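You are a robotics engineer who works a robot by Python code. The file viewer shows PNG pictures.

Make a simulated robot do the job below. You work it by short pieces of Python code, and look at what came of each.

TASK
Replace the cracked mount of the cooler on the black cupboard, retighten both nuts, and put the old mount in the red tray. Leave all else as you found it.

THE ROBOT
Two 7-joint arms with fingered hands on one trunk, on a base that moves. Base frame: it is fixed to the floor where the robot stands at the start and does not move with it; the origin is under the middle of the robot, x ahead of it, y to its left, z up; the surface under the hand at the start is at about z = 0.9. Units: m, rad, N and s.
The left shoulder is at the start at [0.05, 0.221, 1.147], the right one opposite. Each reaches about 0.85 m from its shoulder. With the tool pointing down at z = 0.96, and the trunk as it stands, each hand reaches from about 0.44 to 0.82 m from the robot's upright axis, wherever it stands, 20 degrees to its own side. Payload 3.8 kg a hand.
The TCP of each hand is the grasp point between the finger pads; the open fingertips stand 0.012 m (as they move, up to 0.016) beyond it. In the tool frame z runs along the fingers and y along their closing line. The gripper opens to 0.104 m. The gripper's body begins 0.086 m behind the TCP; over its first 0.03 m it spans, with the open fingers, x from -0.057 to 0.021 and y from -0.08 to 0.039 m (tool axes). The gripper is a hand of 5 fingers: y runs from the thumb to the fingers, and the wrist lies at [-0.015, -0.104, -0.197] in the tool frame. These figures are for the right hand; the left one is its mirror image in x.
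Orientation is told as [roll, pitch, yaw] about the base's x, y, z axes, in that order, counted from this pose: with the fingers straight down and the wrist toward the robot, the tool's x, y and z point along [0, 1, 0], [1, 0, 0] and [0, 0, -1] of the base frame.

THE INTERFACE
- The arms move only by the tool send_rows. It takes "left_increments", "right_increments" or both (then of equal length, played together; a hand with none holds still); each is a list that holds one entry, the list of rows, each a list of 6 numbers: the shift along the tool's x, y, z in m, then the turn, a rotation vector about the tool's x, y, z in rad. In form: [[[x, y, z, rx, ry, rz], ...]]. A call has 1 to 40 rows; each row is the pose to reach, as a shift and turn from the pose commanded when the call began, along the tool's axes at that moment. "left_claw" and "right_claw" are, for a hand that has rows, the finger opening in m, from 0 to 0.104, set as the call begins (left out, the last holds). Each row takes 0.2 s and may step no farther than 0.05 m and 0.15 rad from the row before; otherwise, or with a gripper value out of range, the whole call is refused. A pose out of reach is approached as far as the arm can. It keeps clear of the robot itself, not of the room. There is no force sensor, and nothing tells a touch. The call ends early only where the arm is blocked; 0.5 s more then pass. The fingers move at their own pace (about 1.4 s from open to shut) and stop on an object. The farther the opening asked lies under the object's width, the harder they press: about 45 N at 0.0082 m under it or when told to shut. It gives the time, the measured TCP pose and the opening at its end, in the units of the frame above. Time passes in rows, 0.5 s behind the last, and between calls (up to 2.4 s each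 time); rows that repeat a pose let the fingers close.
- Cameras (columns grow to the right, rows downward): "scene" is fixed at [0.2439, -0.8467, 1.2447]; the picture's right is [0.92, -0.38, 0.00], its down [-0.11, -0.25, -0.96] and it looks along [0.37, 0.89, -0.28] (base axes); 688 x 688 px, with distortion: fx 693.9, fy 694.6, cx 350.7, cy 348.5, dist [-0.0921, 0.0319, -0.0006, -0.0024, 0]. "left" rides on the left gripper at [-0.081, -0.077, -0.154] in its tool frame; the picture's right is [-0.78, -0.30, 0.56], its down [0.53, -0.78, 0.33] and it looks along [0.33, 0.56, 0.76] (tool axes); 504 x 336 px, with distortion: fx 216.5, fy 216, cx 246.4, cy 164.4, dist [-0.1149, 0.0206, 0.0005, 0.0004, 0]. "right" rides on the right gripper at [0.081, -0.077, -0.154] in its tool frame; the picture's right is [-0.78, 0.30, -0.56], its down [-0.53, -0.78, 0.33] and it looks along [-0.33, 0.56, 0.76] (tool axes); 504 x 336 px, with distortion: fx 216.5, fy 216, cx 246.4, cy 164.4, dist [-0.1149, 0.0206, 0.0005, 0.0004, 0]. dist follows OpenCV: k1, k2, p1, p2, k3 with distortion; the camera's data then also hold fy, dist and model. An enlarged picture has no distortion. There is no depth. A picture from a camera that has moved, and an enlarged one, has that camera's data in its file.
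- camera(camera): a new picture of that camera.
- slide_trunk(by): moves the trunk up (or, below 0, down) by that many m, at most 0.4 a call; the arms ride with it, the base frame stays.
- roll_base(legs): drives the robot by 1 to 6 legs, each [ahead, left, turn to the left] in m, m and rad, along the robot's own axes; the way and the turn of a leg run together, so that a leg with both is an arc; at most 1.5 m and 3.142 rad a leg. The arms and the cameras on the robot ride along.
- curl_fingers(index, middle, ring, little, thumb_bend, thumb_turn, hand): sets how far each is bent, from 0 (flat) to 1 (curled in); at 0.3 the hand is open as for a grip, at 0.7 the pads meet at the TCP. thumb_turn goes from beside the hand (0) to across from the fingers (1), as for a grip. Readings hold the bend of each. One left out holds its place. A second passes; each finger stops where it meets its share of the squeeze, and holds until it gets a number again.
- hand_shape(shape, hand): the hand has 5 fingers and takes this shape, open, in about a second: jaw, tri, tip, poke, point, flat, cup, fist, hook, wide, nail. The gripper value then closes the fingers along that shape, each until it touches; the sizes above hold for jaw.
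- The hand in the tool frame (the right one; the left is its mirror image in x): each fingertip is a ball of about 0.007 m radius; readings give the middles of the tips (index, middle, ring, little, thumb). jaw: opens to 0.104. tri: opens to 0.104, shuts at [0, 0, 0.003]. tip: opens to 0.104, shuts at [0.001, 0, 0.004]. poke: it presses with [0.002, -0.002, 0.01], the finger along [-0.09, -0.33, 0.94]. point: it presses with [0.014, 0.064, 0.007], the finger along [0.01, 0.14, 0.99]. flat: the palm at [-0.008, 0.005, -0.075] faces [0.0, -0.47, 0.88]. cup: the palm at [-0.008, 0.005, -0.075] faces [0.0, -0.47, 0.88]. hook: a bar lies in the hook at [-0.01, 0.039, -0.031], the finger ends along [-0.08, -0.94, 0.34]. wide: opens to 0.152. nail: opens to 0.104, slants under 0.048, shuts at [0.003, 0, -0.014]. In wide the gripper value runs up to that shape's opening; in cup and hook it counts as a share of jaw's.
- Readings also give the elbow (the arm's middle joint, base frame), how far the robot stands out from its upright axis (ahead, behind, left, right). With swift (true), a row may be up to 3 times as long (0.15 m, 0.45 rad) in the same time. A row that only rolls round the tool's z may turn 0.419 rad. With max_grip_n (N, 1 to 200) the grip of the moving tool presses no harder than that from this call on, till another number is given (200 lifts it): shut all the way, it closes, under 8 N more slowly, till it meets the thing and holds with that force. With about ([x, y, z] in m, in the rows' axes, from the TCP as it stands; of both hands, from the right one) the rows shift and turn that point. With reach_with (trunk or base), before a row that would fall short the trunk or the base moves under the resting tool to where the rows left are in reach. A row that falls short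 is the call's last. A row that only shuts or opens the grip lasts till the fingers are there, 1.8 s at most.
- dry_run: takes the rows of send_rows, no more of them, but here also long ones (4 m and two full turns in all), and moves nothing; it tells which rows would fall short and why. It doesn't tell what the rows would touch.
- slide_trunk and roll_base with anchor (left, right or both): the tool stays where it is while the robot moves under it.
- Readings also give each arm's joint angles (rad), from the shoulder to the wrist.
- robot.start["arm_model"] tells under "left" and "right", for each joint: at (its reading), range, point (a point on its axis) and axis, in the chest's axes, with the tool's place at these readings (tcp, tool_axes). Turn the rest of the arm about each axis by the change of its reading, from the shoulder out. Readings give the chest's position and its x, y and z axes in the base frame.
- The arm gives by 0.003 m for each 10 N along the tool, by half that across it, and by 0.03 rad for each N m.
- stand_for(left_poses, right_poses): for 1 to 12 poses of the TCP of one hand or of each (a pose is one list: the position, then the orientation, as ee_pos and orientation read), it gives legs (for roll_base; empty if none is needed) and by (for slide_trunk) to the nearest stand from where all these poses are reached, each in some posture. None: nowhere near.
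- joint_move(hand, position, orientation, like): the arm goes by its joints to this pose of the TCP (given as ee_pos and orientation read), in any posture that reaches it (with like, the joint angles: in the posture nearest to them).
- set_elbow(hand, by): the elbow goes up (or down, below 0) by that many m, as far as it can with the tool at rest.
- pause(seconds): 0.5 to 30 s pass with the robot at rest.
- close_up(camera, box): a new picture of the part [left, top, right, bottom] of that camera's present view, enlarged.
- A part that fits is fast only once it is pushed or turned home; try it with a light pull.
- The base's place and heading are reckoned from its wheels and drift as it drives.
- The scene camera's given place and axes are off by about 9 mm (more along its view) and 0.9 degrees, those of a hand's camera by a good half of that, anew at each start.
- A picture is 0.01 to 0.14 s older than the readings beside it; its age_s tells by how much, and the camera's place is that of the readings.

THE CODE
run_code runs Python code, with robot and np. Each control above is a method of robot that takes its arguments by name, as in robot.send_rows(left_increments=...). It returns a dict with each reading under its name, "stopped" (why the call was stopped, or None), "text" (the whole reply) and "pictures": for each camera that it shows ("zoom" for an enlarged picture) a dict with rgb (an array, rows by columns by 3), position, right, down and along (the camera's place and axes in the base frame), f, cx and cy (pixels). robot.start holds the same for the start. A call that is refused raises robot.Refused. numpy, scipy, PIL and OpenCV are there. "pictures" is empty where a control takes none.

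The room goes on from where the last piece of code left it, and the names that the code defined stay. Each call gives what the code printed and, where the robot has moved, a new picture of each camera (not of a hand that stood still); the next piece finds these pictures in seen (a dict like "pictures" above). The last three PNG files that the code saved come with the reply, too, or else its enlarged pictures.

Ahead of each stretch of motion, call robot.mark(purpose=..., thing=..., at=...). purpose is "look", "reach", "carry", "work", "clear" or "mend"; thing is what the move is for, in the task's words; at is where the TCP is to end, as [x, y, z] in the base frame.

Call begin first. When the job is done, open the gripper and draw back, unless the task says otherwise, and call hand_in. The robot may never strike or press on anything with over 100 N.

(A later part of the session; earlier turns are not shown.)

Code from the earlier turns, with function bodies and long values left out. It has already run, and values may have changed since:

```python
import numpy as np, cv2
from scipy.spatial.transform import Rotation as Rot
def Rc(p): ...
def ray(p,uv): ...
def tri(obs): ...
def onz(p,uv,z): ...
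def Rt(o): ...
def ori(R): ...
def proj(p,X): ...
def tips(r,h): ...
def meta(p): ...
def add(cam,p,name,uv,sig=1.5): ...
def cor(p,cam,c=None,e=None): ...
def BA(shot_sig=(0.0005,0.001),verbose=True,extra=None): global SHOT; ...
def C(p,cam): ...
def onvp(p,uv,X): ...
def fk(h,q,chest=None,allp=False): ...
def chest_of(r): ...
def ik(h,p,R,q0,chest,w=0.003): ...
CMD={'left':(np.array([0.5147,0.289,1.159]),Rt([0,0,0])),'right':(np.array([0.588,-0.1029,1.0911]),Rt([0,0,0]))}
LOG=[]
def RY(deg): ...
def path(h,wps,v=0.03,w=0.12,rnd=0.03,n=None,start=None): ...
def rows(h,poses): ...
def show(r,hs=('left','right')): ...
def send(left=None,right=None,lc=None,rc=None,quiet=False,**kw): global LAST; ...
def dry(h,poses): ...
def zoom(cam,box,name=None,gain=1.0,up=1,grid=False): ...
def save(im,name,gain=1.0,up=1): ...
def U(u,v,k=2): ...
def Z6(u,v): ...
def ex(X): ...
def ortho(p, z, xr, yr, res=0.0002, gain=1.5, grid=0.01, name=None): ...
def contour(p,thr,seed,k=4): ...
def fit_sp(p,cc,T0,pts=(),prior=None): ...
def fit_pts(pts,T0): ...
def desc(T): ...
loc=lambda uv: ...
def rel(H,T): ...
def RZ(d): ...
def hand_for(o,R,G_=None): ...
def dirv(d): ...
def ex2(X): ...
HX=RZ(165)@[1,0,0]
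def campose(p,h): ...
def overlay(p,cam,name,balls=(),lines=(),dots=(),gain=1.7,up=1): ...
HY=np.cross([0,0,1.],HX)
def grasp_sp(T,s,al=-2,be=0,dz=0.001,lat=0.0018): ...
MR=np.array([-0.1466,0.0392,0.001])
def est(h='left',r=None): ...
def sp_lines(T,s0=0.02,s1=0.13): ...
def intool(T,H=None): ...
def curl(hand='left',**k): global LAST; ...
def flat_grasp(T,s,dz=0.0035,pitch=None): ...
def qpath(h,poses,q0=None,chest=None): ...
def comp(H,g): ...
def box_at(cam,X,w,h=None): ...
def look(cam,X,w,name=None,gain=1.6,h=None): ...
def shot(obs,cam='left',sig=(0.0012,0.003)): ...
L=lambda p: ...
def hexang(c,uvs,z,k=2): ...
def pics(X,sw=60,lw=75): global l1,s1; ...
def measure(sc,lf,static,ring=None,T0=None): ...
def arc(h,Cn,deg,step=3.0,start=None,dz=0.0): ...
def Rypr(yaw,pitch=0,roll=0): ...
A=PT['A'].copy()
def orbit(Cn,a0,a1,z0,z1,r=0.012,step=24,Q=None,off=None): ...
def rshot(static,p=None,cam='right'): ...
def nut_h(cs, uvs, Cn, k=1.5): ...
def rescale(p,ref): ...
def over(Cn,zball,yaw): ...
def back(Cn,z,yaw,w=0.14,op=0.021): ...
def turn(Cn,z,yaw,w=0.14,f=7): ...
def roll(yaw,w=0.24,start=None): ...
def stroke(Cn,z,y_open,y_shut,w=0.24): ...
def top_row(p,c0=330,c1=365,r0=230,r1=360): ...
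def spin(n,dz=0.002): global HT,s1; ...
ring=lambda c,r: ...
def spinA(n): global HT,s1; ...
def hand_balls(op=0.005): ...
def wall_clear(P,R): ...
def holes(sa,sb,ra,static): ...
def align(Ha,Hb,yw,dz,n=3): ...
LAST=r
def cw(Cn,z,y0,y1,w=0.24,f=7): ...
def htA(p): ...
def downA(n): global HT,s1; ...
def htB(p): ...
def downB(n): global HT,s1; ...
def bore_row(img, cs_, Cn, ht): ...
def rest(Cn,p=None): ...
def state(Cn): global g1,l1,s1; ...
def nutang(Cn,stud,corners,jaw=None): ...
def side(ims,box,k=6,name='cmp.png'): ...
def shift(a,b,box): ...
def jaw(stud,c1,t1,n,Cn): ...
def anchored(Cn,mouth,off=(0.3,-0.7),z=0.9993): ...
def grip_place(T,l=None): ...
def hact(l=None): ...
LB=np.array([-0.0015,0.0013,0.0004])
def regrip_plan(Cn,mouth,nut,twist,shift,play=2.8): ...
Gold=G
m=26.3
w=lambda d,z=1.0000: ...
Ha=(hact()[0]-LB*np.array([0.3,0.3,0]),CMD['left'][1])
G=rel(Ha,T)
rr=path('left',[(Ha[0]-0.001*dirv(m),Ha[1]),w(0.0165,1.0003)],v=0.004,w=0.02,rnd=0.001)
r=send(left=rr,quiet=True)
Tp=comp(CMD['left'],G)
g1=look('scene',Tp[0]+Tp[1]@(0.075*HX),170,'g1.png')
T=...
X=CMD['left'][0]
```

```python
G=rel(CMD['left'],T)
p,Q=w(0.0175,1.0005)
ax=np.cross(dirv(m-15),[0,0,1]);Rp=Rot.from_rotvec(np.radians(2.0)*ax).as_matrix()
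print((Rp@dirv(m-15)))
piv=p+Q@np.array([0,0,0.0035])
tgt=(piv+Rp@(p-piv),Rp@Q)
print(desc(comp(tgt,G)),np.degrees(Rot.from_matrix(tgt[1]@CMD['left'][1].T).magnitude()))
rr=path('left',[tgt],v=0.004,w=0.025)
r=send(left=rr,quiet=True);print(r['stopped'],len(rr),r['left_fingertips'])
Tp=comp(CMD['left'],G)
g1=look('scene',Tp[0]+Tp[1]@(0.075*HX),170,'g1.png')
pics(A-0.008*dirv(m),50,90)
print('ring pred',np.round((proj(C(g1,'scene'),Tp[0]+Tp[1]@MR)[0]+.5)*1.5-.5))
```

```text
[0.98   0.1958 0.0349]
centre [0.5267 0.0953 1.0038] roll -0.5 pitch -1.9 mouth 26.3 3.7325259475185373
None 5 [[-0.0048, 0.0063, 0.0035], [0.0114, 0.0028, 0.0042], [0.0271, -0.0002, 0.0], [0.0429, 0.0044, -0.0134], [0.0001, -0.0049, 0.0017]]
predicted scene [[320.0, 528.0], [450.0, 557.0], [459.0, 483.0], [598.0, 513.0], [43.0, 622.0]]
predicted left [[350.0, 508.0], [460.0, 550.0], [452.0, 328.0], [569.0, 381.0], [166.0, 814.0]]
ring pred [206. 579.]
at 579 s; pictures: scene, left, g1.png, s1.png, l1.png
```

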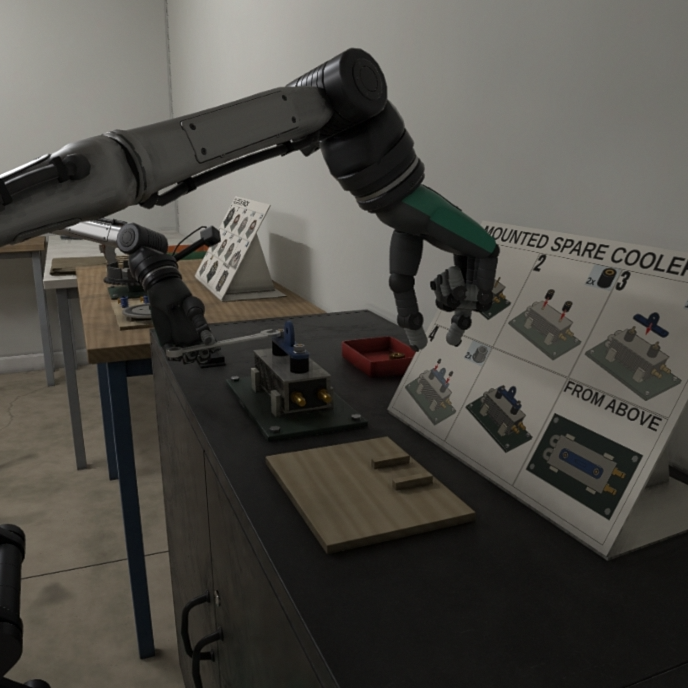

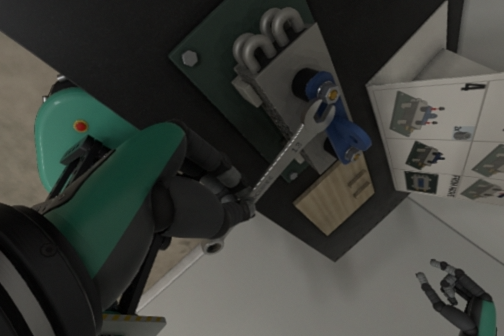

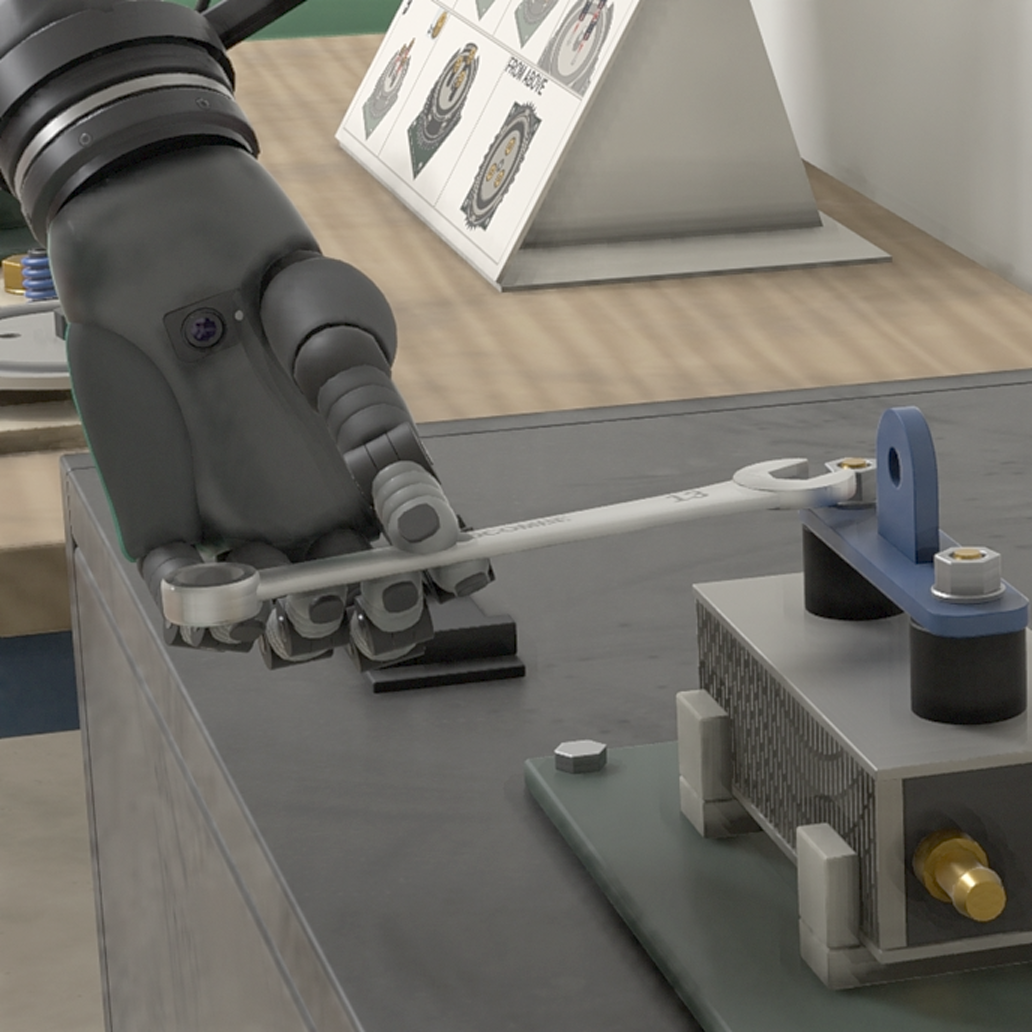

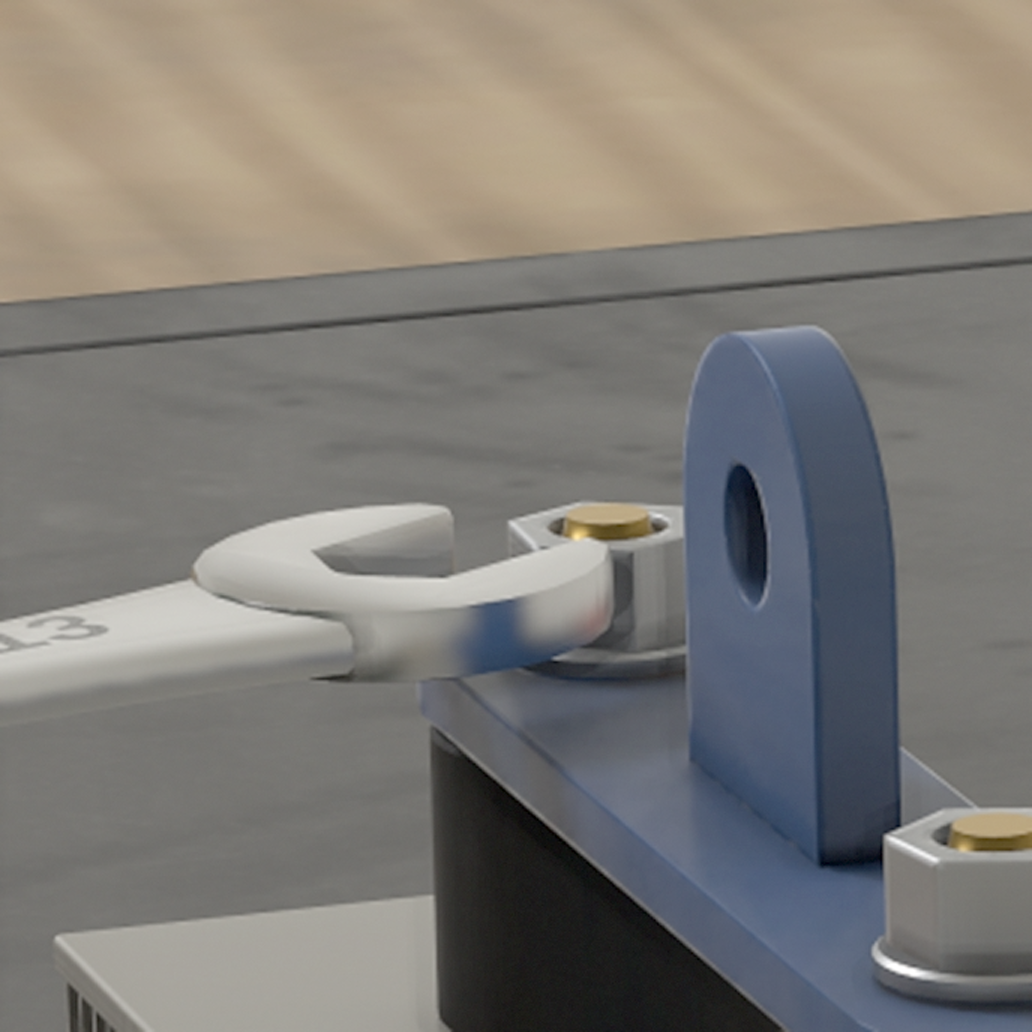

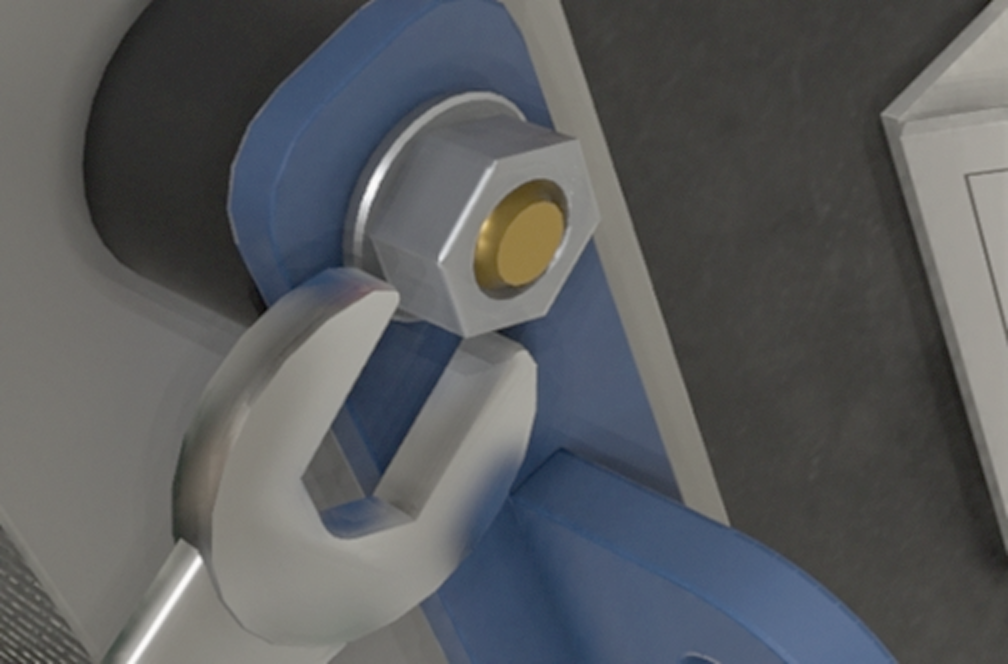

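```python
T,cl=measure({'c1':(313,552),'t1':(450,511),'t2':(597,540),'n':(45,635)},{'c1':(302,479),'c2':(415,518),'t1':(398,294),'t2':(524,348)},[(A,(531,242))],ring=(209,577))
print('nut in spanner frame',T[1].T@(A-T[0])*1e3)
a=hexang(cl,[(494,160),(579,139),(599,222),(546,315),(464,337),(442,262)],1.0007);print(a)
grip_place(T)
Gn=rel(CMD['left'],T)
for g in (Gold,Gn):
    print(g[0], g[1][:,2], g[1]@HX)
```

```text
shot corr [ 0.4232 -0.2997  0.556  -0.6313 -0.546   0.1861] res [0.1 0. ]
centre [0.5268 0.0975 1.0014] roll -0.6 pitch -0.4 mouth 27.7 [array([ 2.5, -0.6]), array([ 2.8, -0.5]), array([1.1, 0.2]), array([-0.9, -1.9]), array([-0. ,  0.3]), array([-1.3,  1. ]), array([-4.5,  0.9]), array([-2.5,  2.6]), array([ 0.7, -2.1])]
nut in spanner frame [16.5798 -2.3795 -0.0261]
[0.5424 0.1031 1.0007] [0.0077 0.0076 0.0075 0.0076 0.0075 0.0073]
25.981568842137957
thumb,index,middle,ring (along, across [+ = front edge], height): [98.4 -5.5  1.3] [90.6 -4.2 -8.2] [107.1  -5.9  -9.6] [122.3 -12.3 -10.6]
[-0.092   0.0189 -0.03  ] [-0.1651 -0.963  -0.213 ] [ 0.9249 -0.2262  0.3056]
[-0.0918  0.0263 -0.0087] [-0.2876 -0.9446 -0.1584] [ 0.9414 -0.3092  0.1346]
at 579 s; pictures: none, as the robot has not moved
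```

```python
G=Gn;m=26.0
rr=path('left',[w(0.0155,1.0005),w(0.009,1.0004)],v=0.003,w=0.02,rnd=0.001)
robot.mark(purpose='work',thing='left nut (spanner)',at=[float(x) for x in w(0)[0]])
r=send(left=rr,quiet=True);print(r['stopped'],len(rr))
est('left')
pics(A-0.008*dirv(m),50,90)
```

```text
None 6
dev mm cam [-0.1  0.4  0.4] fk [-0.4  1.4  0.4] ee [0.1 1.4 0.3]
predicted scene [[411.0, 548.0], [539.0, 579.0], [548.0, 511.0], [687.0, 542.0], [134.0, 630.0]]
predicted left [[390.0, 385.0], [508.0, 425.0], [483.0, 197.0], [610.0, 247.0], [220.0, 706.0]]
at 581 s; pictures: scene, left, s1.png, l1.png
```

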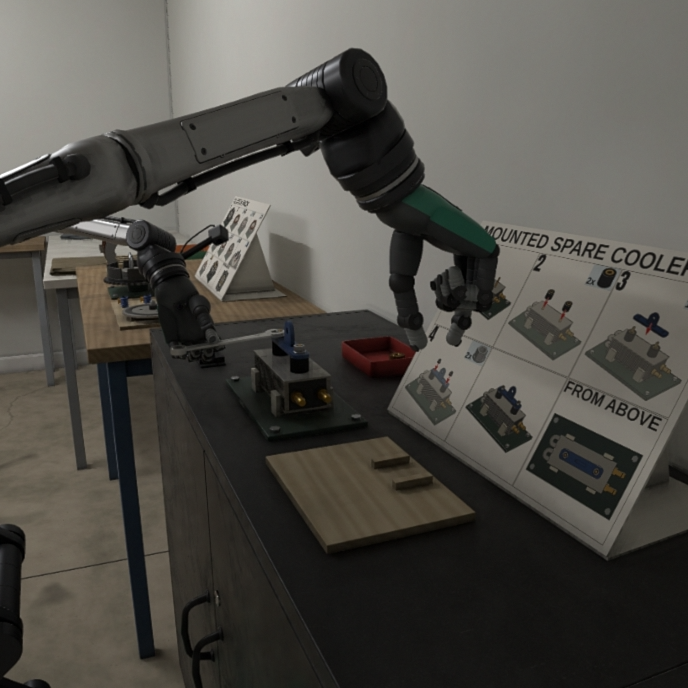

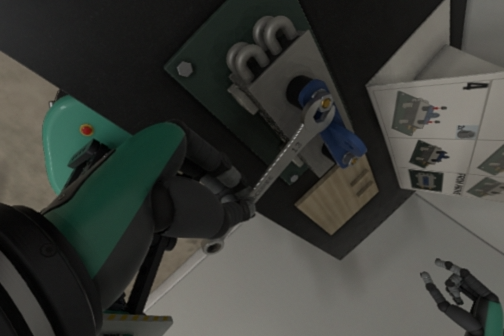

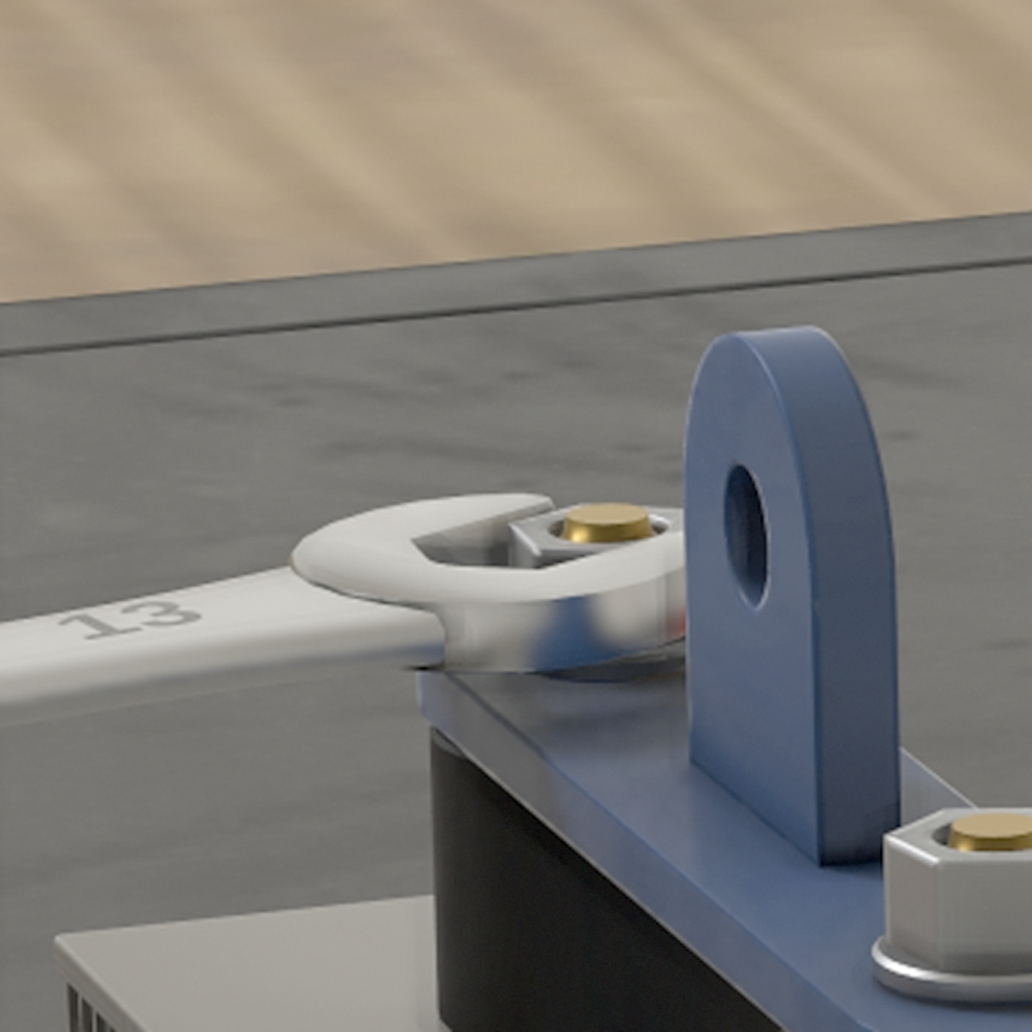

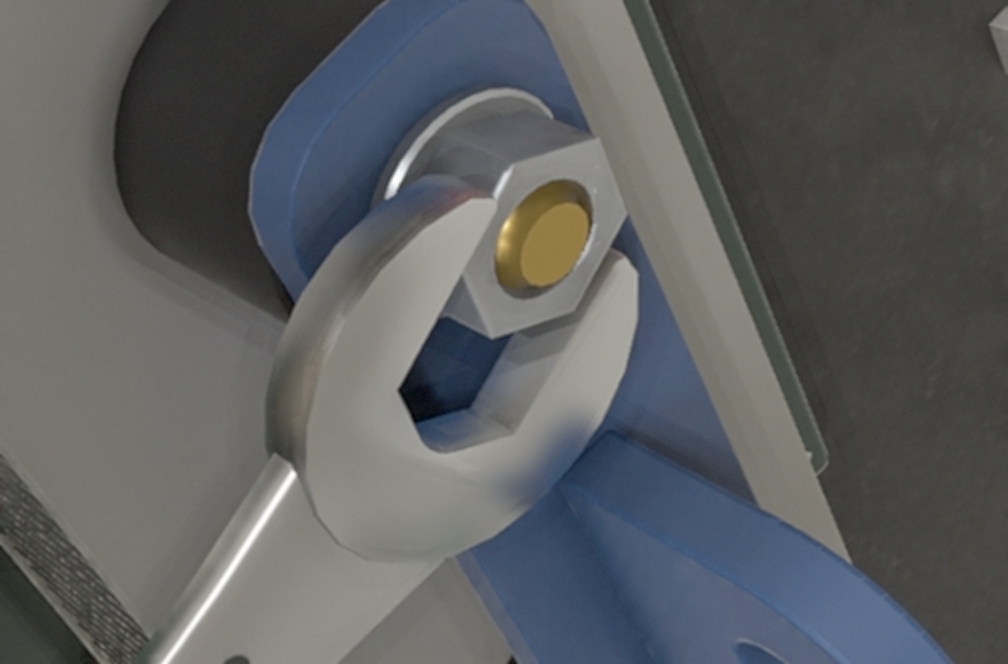

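```python
r1=path('left',[w(-0.0002,0.9993)],v=0.004)
r2=arc('left',A,-33,5,start=r1[-1])
r=send(left=r1+[r1[-1]]+r2,quiet=True);print(r['stopped'],len(r1),len(r2),r['t'])
state(A)
```

```text
None 4 7 583.6
dev mm cam [ 0.2  0.  -1.1] fk [-0.  -0.1 -0.1] ee [ 0.8  0.4 -0.2]
cmd mouth -7.0 hand lag mm (ccw +) -0.23 radial -0.23 tips [-0.0064, 0.0046, 0.0037] [0.0095, 0.0026, 0.0029] [-0.001, -0.0008, 0.0011]
ring pred [142. 525.]
at 584 s; pictures: scene, left, l1.png, g1.png
```

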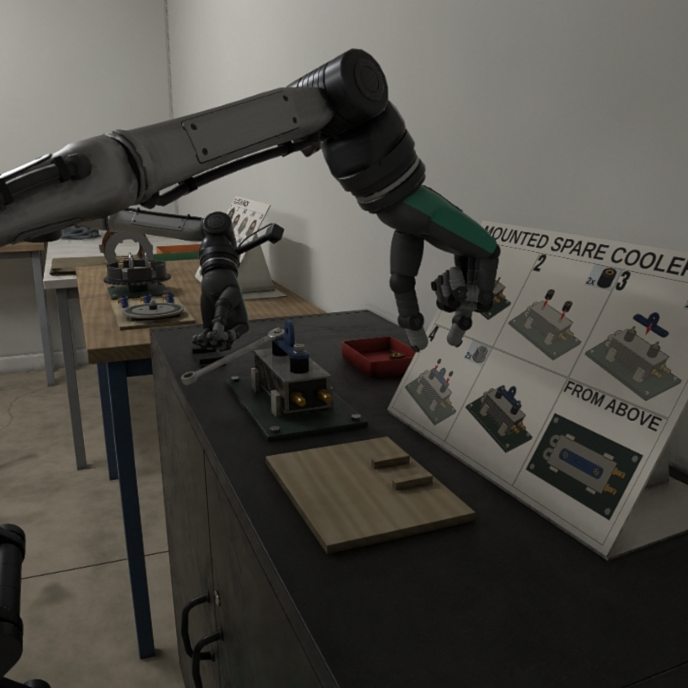

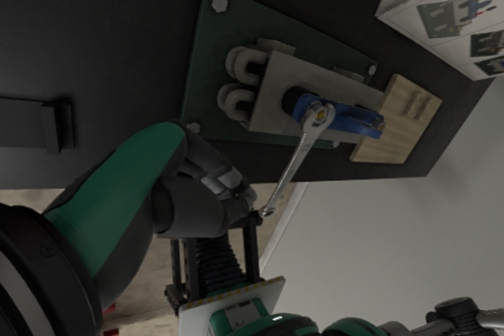

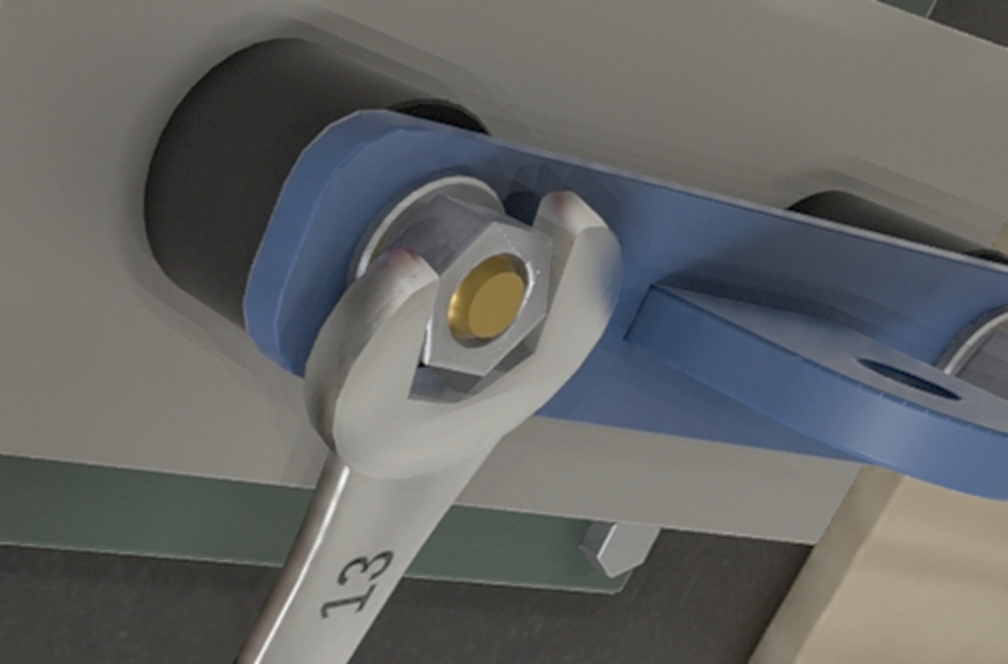

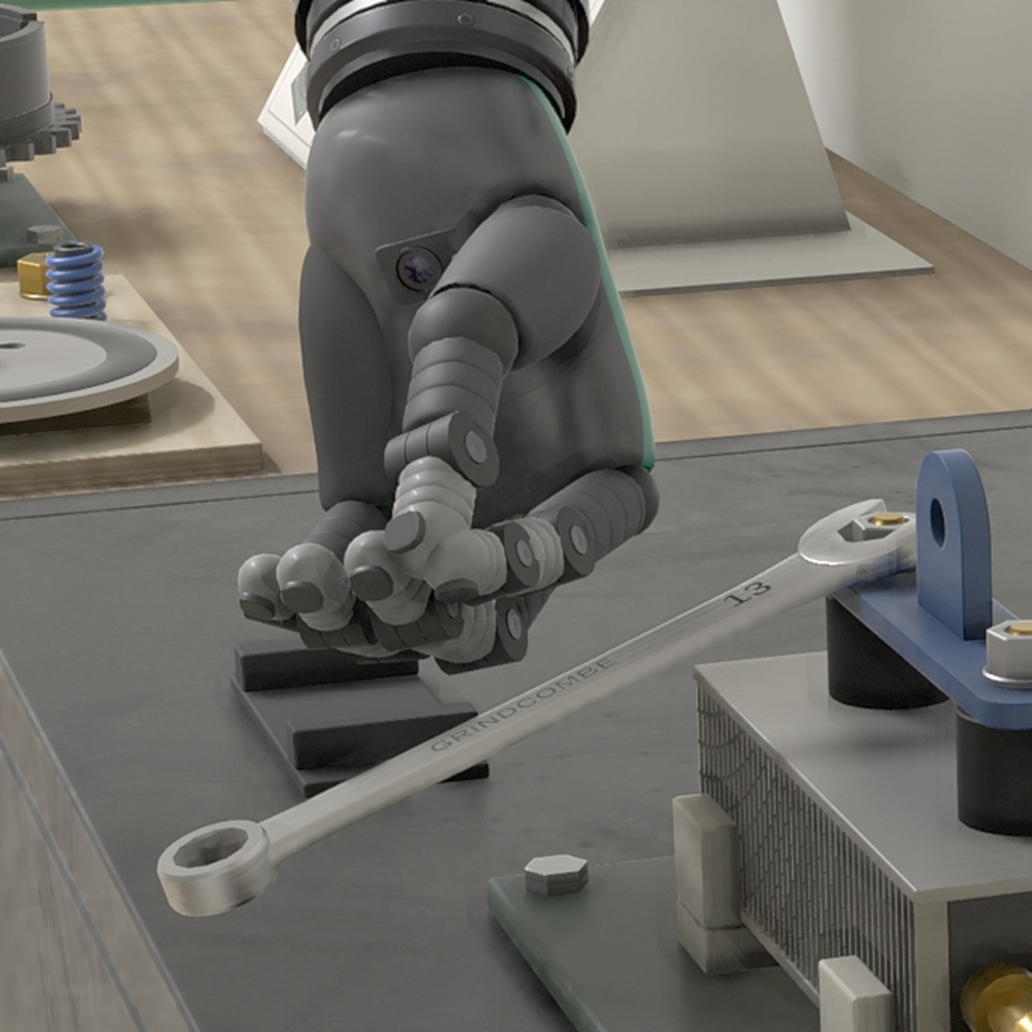

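```python
state(A)
s1=look('scene',A-0.008*dirv(m),50,'s1.png')
```

```text
dev mm cam [ 0.2  0.  -1.1] fk [-0.  -0.1 -0.1] ee [ 0.8  0.4 -0.2]
cmd mouth -7.0 hand lag mm (ccw +) -0.23 radial -0.23 tips [-0.0064, 0.0046, 0.0037] [0.0095, 0.0026, 0.0029] [-0.001, -0.0008, 0.0011]
ring pred [142. 525.]
at 584 s; pictures: l1.png, g1.png, s1.png
```

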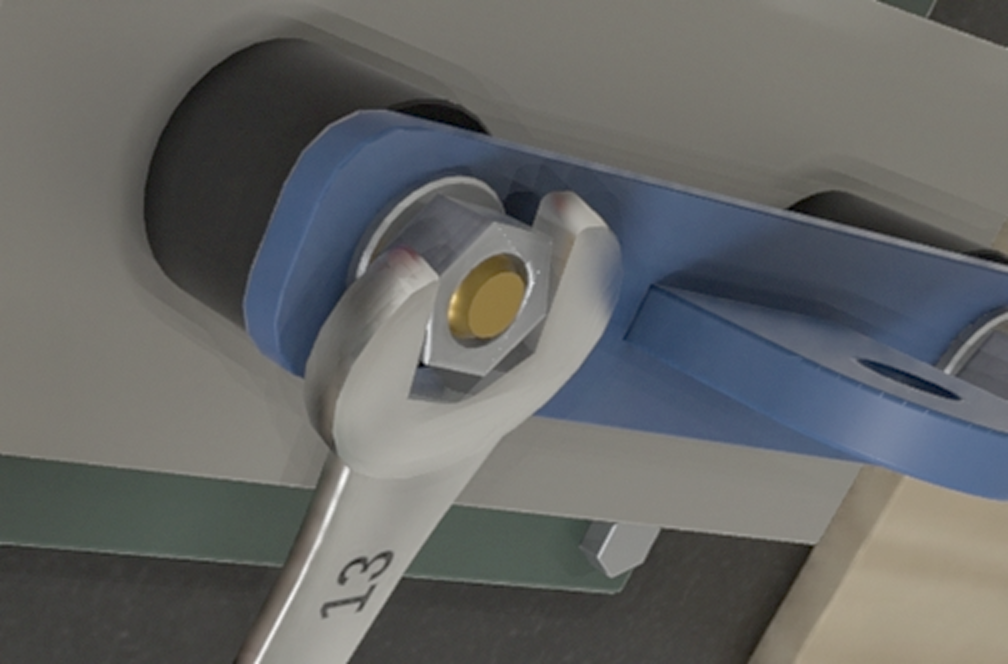

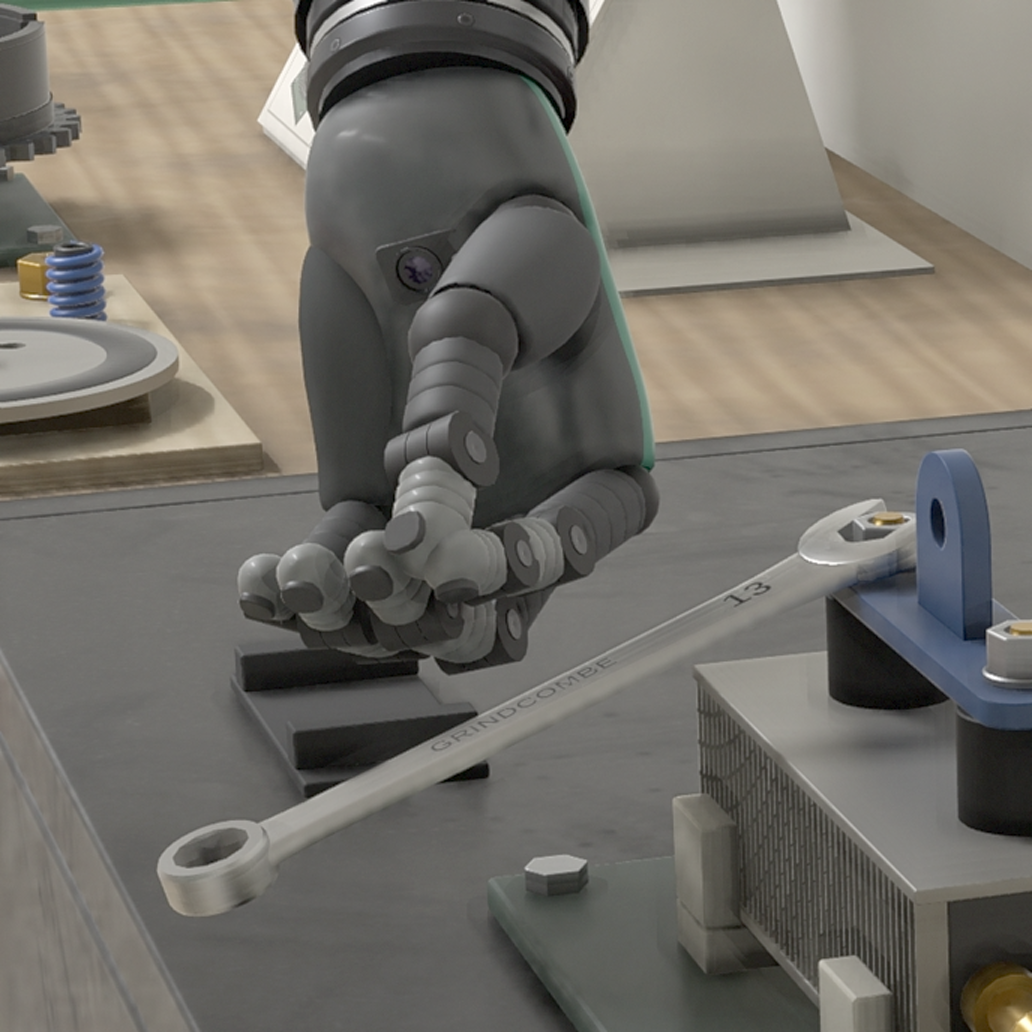

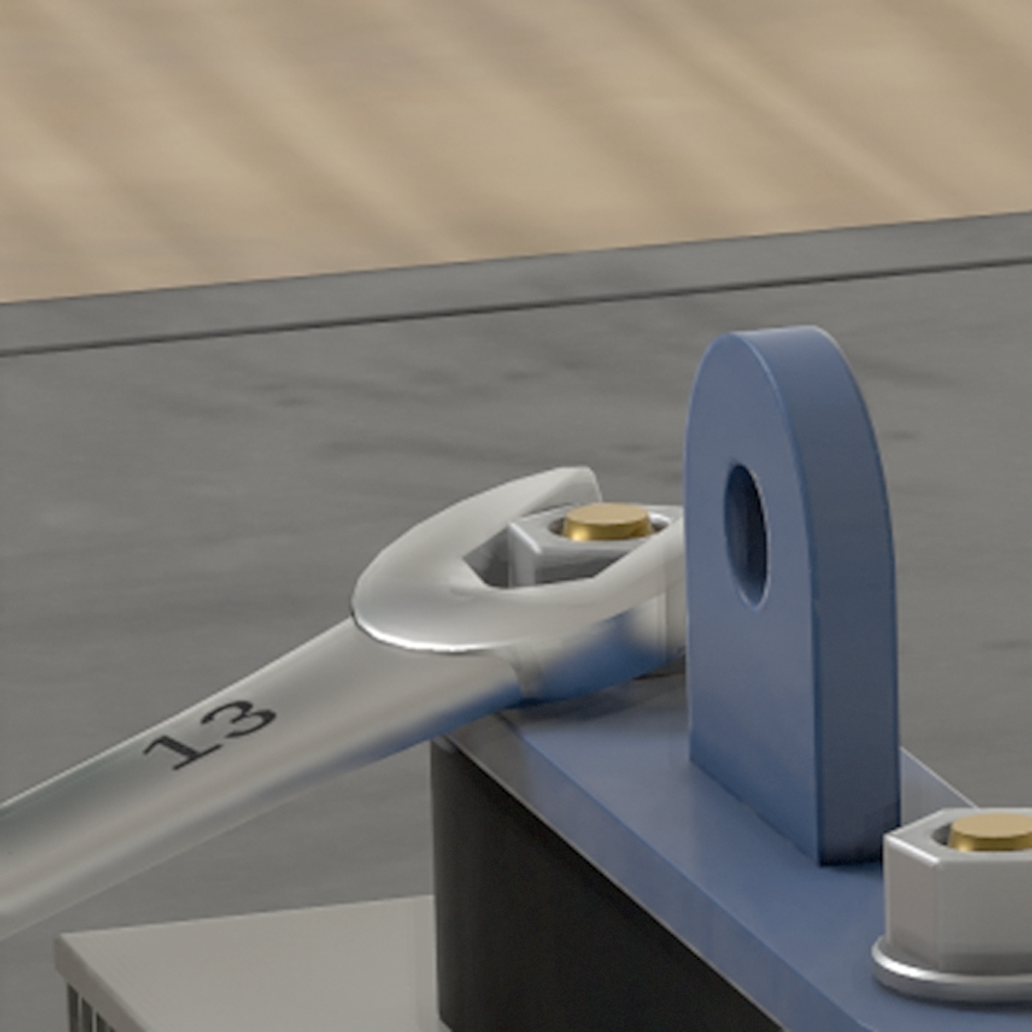

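```python
T0=anchored(A,26);ax=np.cross(dirv(11),[0,0,1]);T0=(T0[0],Rot.from_rotvec(np.radians(15)*ax).as_matrix()@T0[1])
Th,cl=measure({'c1':(463,558),'c2':(596,577),'t1':(588,468),'n':(210,733)},{'c1':(410,398),'c2':(535,350),'t1':(439,279),'n':(357,584)},[(A,(496,303))],ring=(214,846),T0=T0)
print('nut in spanner frame',Th[1].T@(A-Th[0])*1e3)
print(hexang(cl,[(495,221),(553,241),(547,321),(484,375),(423,362),(433,281)],1.0007))
for s in (0.05,0.07,0.09,0.1,0.12,0.152): print(s,Th[0]+Th[1]@(s*HX+0.0018*HY+[0,0,-0.0026]))
print(Th[1]@HX, Th[1][:,2])
for l,c in LOG:
    print(l['t'],'L',l['left_ee_pos'],np.round(np.degrees(l['left_orientation'])).tolist(),l['left_grip_width'],l['left_shape'],'R',l['right_ee_pos'],round(np.degrees(l['right_orientation'][2])),l['right_grip_width'],l['right_shape'])
```

```text
.5418, 0.1022, 1.0059] 58 0.0194 tip
360.9 L [0.4619, 0.3564, 1.0175] [-50.0, 78.0, 30.0] 0.0001 jaw R [0.5418, 0.1026, 1.0062] -62 0.0124 tip
365.3 L [0.4618, 0.3562, 1.0176] [-50.0, 78.0, 30.0] 0.0001 jaw R [0.5426, 0.1014, 1.0086] 58 0.0218 tip
368.9 L [0.4619, 0.3561, 1.0177] [-50.0, 78.0, 30.0] 0.0001 jaw R [0.5421, 0.1025, 1.0067] -62 0.01 tip
373.6 L [0.4619, 0.3562, 1.0176] [-50.0, 78.0, 30.0] 0.0001 jaw R [0.5432, 0.1024, 1.0052] 58 0.0193 tip
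377.0 L [0.4622, 0.3561, 1.0176] [-50.0, 77.0, 30.0] 0.0001 jaw R [0.5426, 0.1028, 1.0059] -62 0.0071 tip
380.8 L [0.4618, 0.3562, 1.0176] [-50.0, 77.0, 30.0] 0.0001 jaw R [0.5428, 0.104, 1.0056] 58 0.0217 tip
384.3 L [0.4617, 0.3563, 1.0178] [-50.0, 77.0, 30.0] 0.0001 jaw R [0.5423, 0.1037, 1.0055] -62 0.007 tip
388.1 L [0.4618, 0.3562, 1.0176] [-50.0, 77.0, 30.0] 0.0001 jaw R [0.5425, 0.1036, 1.0053] 58 0.019 tip
391.6 L [0.4622, 0.3565, 1.0174] [-50.0, 78.0, 30.0] 0.0001 jaw R [0.542, 0.1034, 1.0051] -62 0.0072 tip
395.6 L [0.462, 0.3562, 1.0176] [-50.0, 77.0, 30.0] 0.0001 jaw R [0.5422, 0.1038, 1.0051] 58 0.0211 tip
399.5 L [0.4621, 0.3561, 1.0176] [-50.0, 78.0, 30.0] 0.0001 jaw R [0.5424, 0.1023, 1.0056] -62 0.0086 tip
403.1 L [0.462, 0.3563, 1.0175] [-50.0, 78.0, 30.0] 0.0001 jaw R [0.5423, 0.1027, 1.0054] 58 0.0205 tip
406.5 L [0.4619, 0.3564, 1.0175] [-50.0, 77.0, 30.0] 0.0001 jaw R [0.5432, 0.1031, 1.0046] -62 0.0088 tip
410.4 L [0.4618, 0.3564, 1.0176] [-50.0, 77.0, 30.0] 0.0001 jaw R [0.5433, 0.1035, 1.0042] 58 0.023 tip
414.1 L [0.4619, 0.3564, 1.0176] [-50.0, 77.0, 30.0] 0.0001 jaw R [0.5424, 0.1029, 1.0063] -62 0.0109 tip
417.9 L [0.4619, 0.3563, 1.0176] [-50.0, 77.0, 30.0] 0.0001 jaw R [0.5437, 0.1044, 1.004] 58 0.0207 tip
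421.9 L [0.4619, 0.3562, 1.0175] [-50.0, 78.0, 30.0] 0.0001 jaw R [0.5436, 0.1044, 1.0042] -62 0.0085 tip
426.0 L [0.4618, 0.3562, 1.0177] [-50.0, 77.0, 30.0] 0.0001 jaw R [0.5443, 0.1031, 1.0039] 58 0.0214 tip
429.8 L [0.4615, 0.3564, 1.0177] [-50.0, 78.0, 30.0] 0.0001 jaw R [0.5432, 0.1042, 1.0048] -62 0.0116 tip
433.5 L [0.4619, 0.3562, 1.0176] [-50.0, 78.0, 30.0] 0.0001 jaw R [0.5426, 0.1037, 1.0032] 58 0.0232 tip
436.9 L [0.4618, 0.3565, 1.0176] [-50.0, 78.0, 30.0] 0.0001 jaw R [0.5425, 0.1037, 1.0041] -62 0.0115 tip
438.9 L [0.4618, 0.3564, 1.0175] [-50.0, 78.0, 30.0] 0.0001 jaw R [0.5414, 0.1023, 1.0309] -62 0.0217 tip
442.0 L [0.4619, 0.3563, 1.0175] [-50.0, 77.0, 30.0] 0.0001 jaw R [0.5872, -0.2043, 0.932] -67 0.0217 tip
443.4 L [0.4618, 0.3562, 1.0176] [-50.0, 77.0, 30.0] 0.0001 jaw R [0.5871, -0.2044, 0.9321] -67 0.0093 tip
446.9 L [0.4619, 0.3561, 1.0177] [-50.0, 77.0, 30.0] 0.0001 jaw R [0.5412, 0.0133, 1.0182] 16 0.0082 tip
448.2 L [0.4617, 0.356, 1.0178] [-50.0, 77.0, 30.0] 0.0001 jaw R [0.5403, 0.0131, 1.0079] 16 0.0078 tip
450.9 L [0.4617, 0.3561, 1.0177] [-50.0, 77.0, 30.0] 0.0001 jaw R [0.5402, 0.0126, 1.0082] -65 0.0086 tip
454.7 L [0.4619, 0.3565, 1.0175] [-50.0, 78.0, 30.0] 0.0001 jaw R [0.5415, 0.0134, 1.0078] 54 0.0198 tip
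458.1 L [0.4618, 0.3562, 1.0176] [-50.0, 77.0, 30.0] 0.0001 jaw R [0.541, 0.0129, 1.0064] -65 0.0072 tip
461.9 L [0.4617, 0.3563, 1.0177] [-50.0, 77.0, 30.0] 0.0001 jaw R [0.541, 0.0135, 1.0076] 54 0.0197 tip
465.5 L [0.4616, 0.3563, 1.0177] [-50.0, 77.0, 30.0] 0.0001 jaw R [0.5399, 0.0119, 1.0076] -65 0.0099 tip
469.4 L [0.4619, 0.3562, 1.0176] [-50.0, 77.0, 30.0] 0.0001 jaw R [0.5415, 0.0124, 1.0062] 55 0.0205 tip
472.9 L [0.4614, 0.3563, 1.0178] [-50.0, 77.0, 30.0] 0.0001 jaw R [0.5414, 0.0124, 1.0057] -66 0.0095 tip
476.7 L [0.4619, 0.3563, 1.0177] [-50.0, 77.0, 30.0] 0.0001 jaw R [0.5409, 0.013, 1.0057] 54 0.0207 tip
480.1 L [0.4616, 0.3565, 1.0176] [-50.0, 77.0, 30.0] 0.0001 jaw R [0.5396, 0.0126, 1.0071] -66 0.0112 tip
483.7 L [0.462, 0.3561, 1.0175] [-50.0, 78.0, 30.0] 0.0001 jaw R [0.5421, 0.0128, 1.0059] 55 0.022 tip
487.3 L [0.4616, 0.3564, 1.0177] [-50.0, 77.0, 30.0] 0.0001 jaw R [0.5406, 0.0126, 1.0058] -65 0.0114 tip
491.1 L [0.4618, 0.3563, 1.0176] [-50.0, 77.0, 30.0] 0.0001 jaw R [0.5417, 0.0116, 1.0061] 55 0.0179 tip
494.6 L [0.4617, 0.3561, 1.0178] [-50.0, 77.0, 30.0] 0.0001 jaw R [0.5413, 0.0111, 1.0057] -66 0.0065 tip
498.4 L [0.4617, 0.3563, 1.0177] [-50.0, 77.0, 30.0] 0.0001 jaw R [0.5408, 0.0124, 1.0045] 54 0.0233 tip
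501.7 L [0.4609, 0.3573, 1.0186] [-50.0, 77.0, 30.0] 0.0001 jaw R [0.5403, 0.0118, 1.0041] -66 0.0082 tip
506.1 L [0.4599, 0.3574, 1.0179] [-50.0, 78.0, 30.0] 0.0001 jaw R [0.5409, 0.0136, 1.006] 55 0.0193 tip
509.5 L [0.46, 0.3577, 1.0176] [-50.0, 78.0, 30.0] 0.0001 jaw R [0.5402, 0.0124, 1.0039] -66 0.0069 tip
513.1 L [0.46, 0.3573, 1.0178] [-50.0, 78.0, 30.0] 0.0001 jaw R [0.5413, 0.0129, 1.0039] 55 0.019 tip
517.3 L [0.4597, 0.3575, 1.0179] [-50.0, 78.0, 30.0] 0.0001 jaw R [0.541, 0.0125, 1.004] -65 0.0067 tip
521.7 L [0.4598, 0.3573, 1.018] [-50.0, 78.0, 30.0] 0.0001 jaw R [0.5409, 0.0126, 1.0044] 55 0.0183 tip
525.6 L [0.4598, 0.3574, 1.0179] [-50.0, 78.0, 30.0] 0.0001 jaw R [0.5404, 0.0122, 1.0045] -65 0.0061 tip
530.0 L [0.4599, 0.3574, 1.0179] [-50.0, 78.0, 30.0] 0.0001 jaw R [0.5407, 0.0122, 1.0045] 54 0.0213 tip
533.3 L [0.4597, 0.3573, 1.018] [-50.0, 78.0, 30.0] 0.0001 jaw R [0.5409, 0.0135, 1.0031] -66 0.0082 tip
535.3 L [0.4598, 0.3574, 1.0179] [-50.0, 78.0, 30.0] 0.0001 jaw R [0.5403, 0.0097, 1.0333] -65 0.0204 tip
538.9 L [0.4421, 0.0487, 0.9988] [-40.0, 74.0, 57.0] 0.0001 jaw R [0.5486, -0.3402, 1.1008] 0 0.0202 tip
540.2 L [0.4478, 0.0534, 0.9983] [-40.0, 74.0, 59.0] 0.0001 jaw R [0.5486, -0.3403, 1.1007] 0 0.0202 tip
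541.2 L [0.4543, 0.0594, 0.9964] [-39.0, 74.0, 60.0] 0.0001 jaw R [0.5481, -0.3406, 1.1009] 0 0.0202 tip
543.6 L [0.4441, 0.1137, 0.9948] [-39.0, 74.0, 28.0] 0.0001 jaw R [0.5482, -0.3402, 1.101] 0 0.0202 tip
545.1 L [0.4482, 0.1343, 0.9961] [-39.0, 74.0, 16.0] 0.0001 jaw R [0.5483, -0.3402, 1.1008] 0 0.0202 tip
546.6 L [0.4535, 0.1479, 0.9968] [-39.0, 74.0, 7.0] 0.0001 jaw R [0.5481, -0.3401, 1.1011] 0 0.0202 tip
547.9 L [0.4607, 0.1581, 0.997] [-39.0, 74.0, 0.0] 0.0001 jaw R [0.5482, -0.3401, 1.1008] 0 0.0202 tip
549.3 L [0.4671, 0.1682, 0.9963] [-39.0, 74.0, -7.0] 0.0001 jaw R [0.5482, -0.3401, 1.101] 0 0.0202 tip
550.7 L [0.477, 0.1785, 0.9973] [-40.0, 74.0, -16.0] 0.0001 jaw R [0.5481, -0.3399, 1.1011] 0 0.0202 tip
552.3 L [0.4904, 0.1878, 0.9962] [-39.0, 74.0, -25.0] 0.0001 jaw R [0.5476, -0.3402, 1.1] 0 0.0202 tip
556.0 L [0.426, 0.0894, 0.9963] [-40.0, 74.0, 37.0] 0.0001 jaw R [0.5487, -0.3413, 1.0984] 0 0.0202 tip
557.3 L [0.4367, 0.0914, 0.9953] [-38.0, 75.0, 39.0] 0.0001 jaw R [0.5489, -0.3415, 1.0986] 0 0.0202 tip
558.2 L [0.4441, 0.0957, 0.9961] [-38.0, 74.0, 39.0] 0.0001 jaw R [0.5488, -0.3414, 1.0987] 0 0.0202 tip
560.5 L [0.4458, 0.1241, 0.9966] [-38.0, 74.0, 21.0] 0.0001 jaw R [0.5487, -0.3418, 1.0986] 0 0.0202 tip
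562.2 L [0.4521, 0.1449, 0.9975] [-38.0, 74.0, 8.0] 0.0001 jaw R [0.5486, -0.3418, 1.0986] 0 0.0202 tip
563.7 L [0.4591, 0.1566, 0.9961] [-38.0, 75.0, -1.0] 0.0001 jaw R [0.5482, -0.3403, 1.0999] 0 0.0202 tip
565.3 L [0.4717, 0.1729, 0.9965] [-38.0, 74.0, -12.0] 0.0001 jaw R [0.548, -0.3404, 1.1] 0 0.0202 tip
567.0 L [0.4859, 0.185, 0.9978] [-38.0, 75.0, -24.0] 0.0001 jaw R [0.5477, -0.3406, 1.1002] 0 0.0202 tip
568.1 L [0.4791, 0.179, 0.9963] [-38.0, 74.0, -19.0] 0.0001 jaw R [0.547, -0.3395, 1.101] 0 0.0202 tip
570.0 L [0.4765, 0.1767, 0.9967] [-37.0, 74.0, 0.0] 0.0001 jaw R [0.5471, -0.3396, 1.1009] 0 0.0202 tip
574.5 L [0.4271, 0.0812, 0.9975] [-38.0, 74.0, 56.0] 0.0001 jaw R [0.547, -0.3399, 1.1008] 0 0.0202 tip
576.2 L [0.4338, 0.0849, 0.997] [-48.0, 75.0, 44.0] 0.0001 jaw R [0.5475, -0.3411, 1.1006] 0 0.0202 tip
577.7 L [0.4321, 0.0824, 0.996] [-56.0, 74.0, 37.0] 0.0001 jaw R [0.5484, -0.3409, 1.1014] 0 0.0202 tip
578.9 L [0.4304, 0.0816, 0.9976] [-63.0, 71.0, 31.0] 0.0001 jaw R [0.5484, -0.3407, 1.1014] 0 0.0202 tip
580.6 L [0.4397, 0.087, 0.9978] [-61.0, 71.0, 31.0] 0.0001 jaw R [0.5485, -0.3408, 1.1013] 0 0.0202 tip
583.6 L [0.4566, 0.1438, 0.9962] [-61.0, 71.0, -2.0] 0.0001 jaw R [0.5486, -0.3408, 1.1013] 0 0.0202 tip
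at 584 s; pictures: none, as the robot has not moved
```

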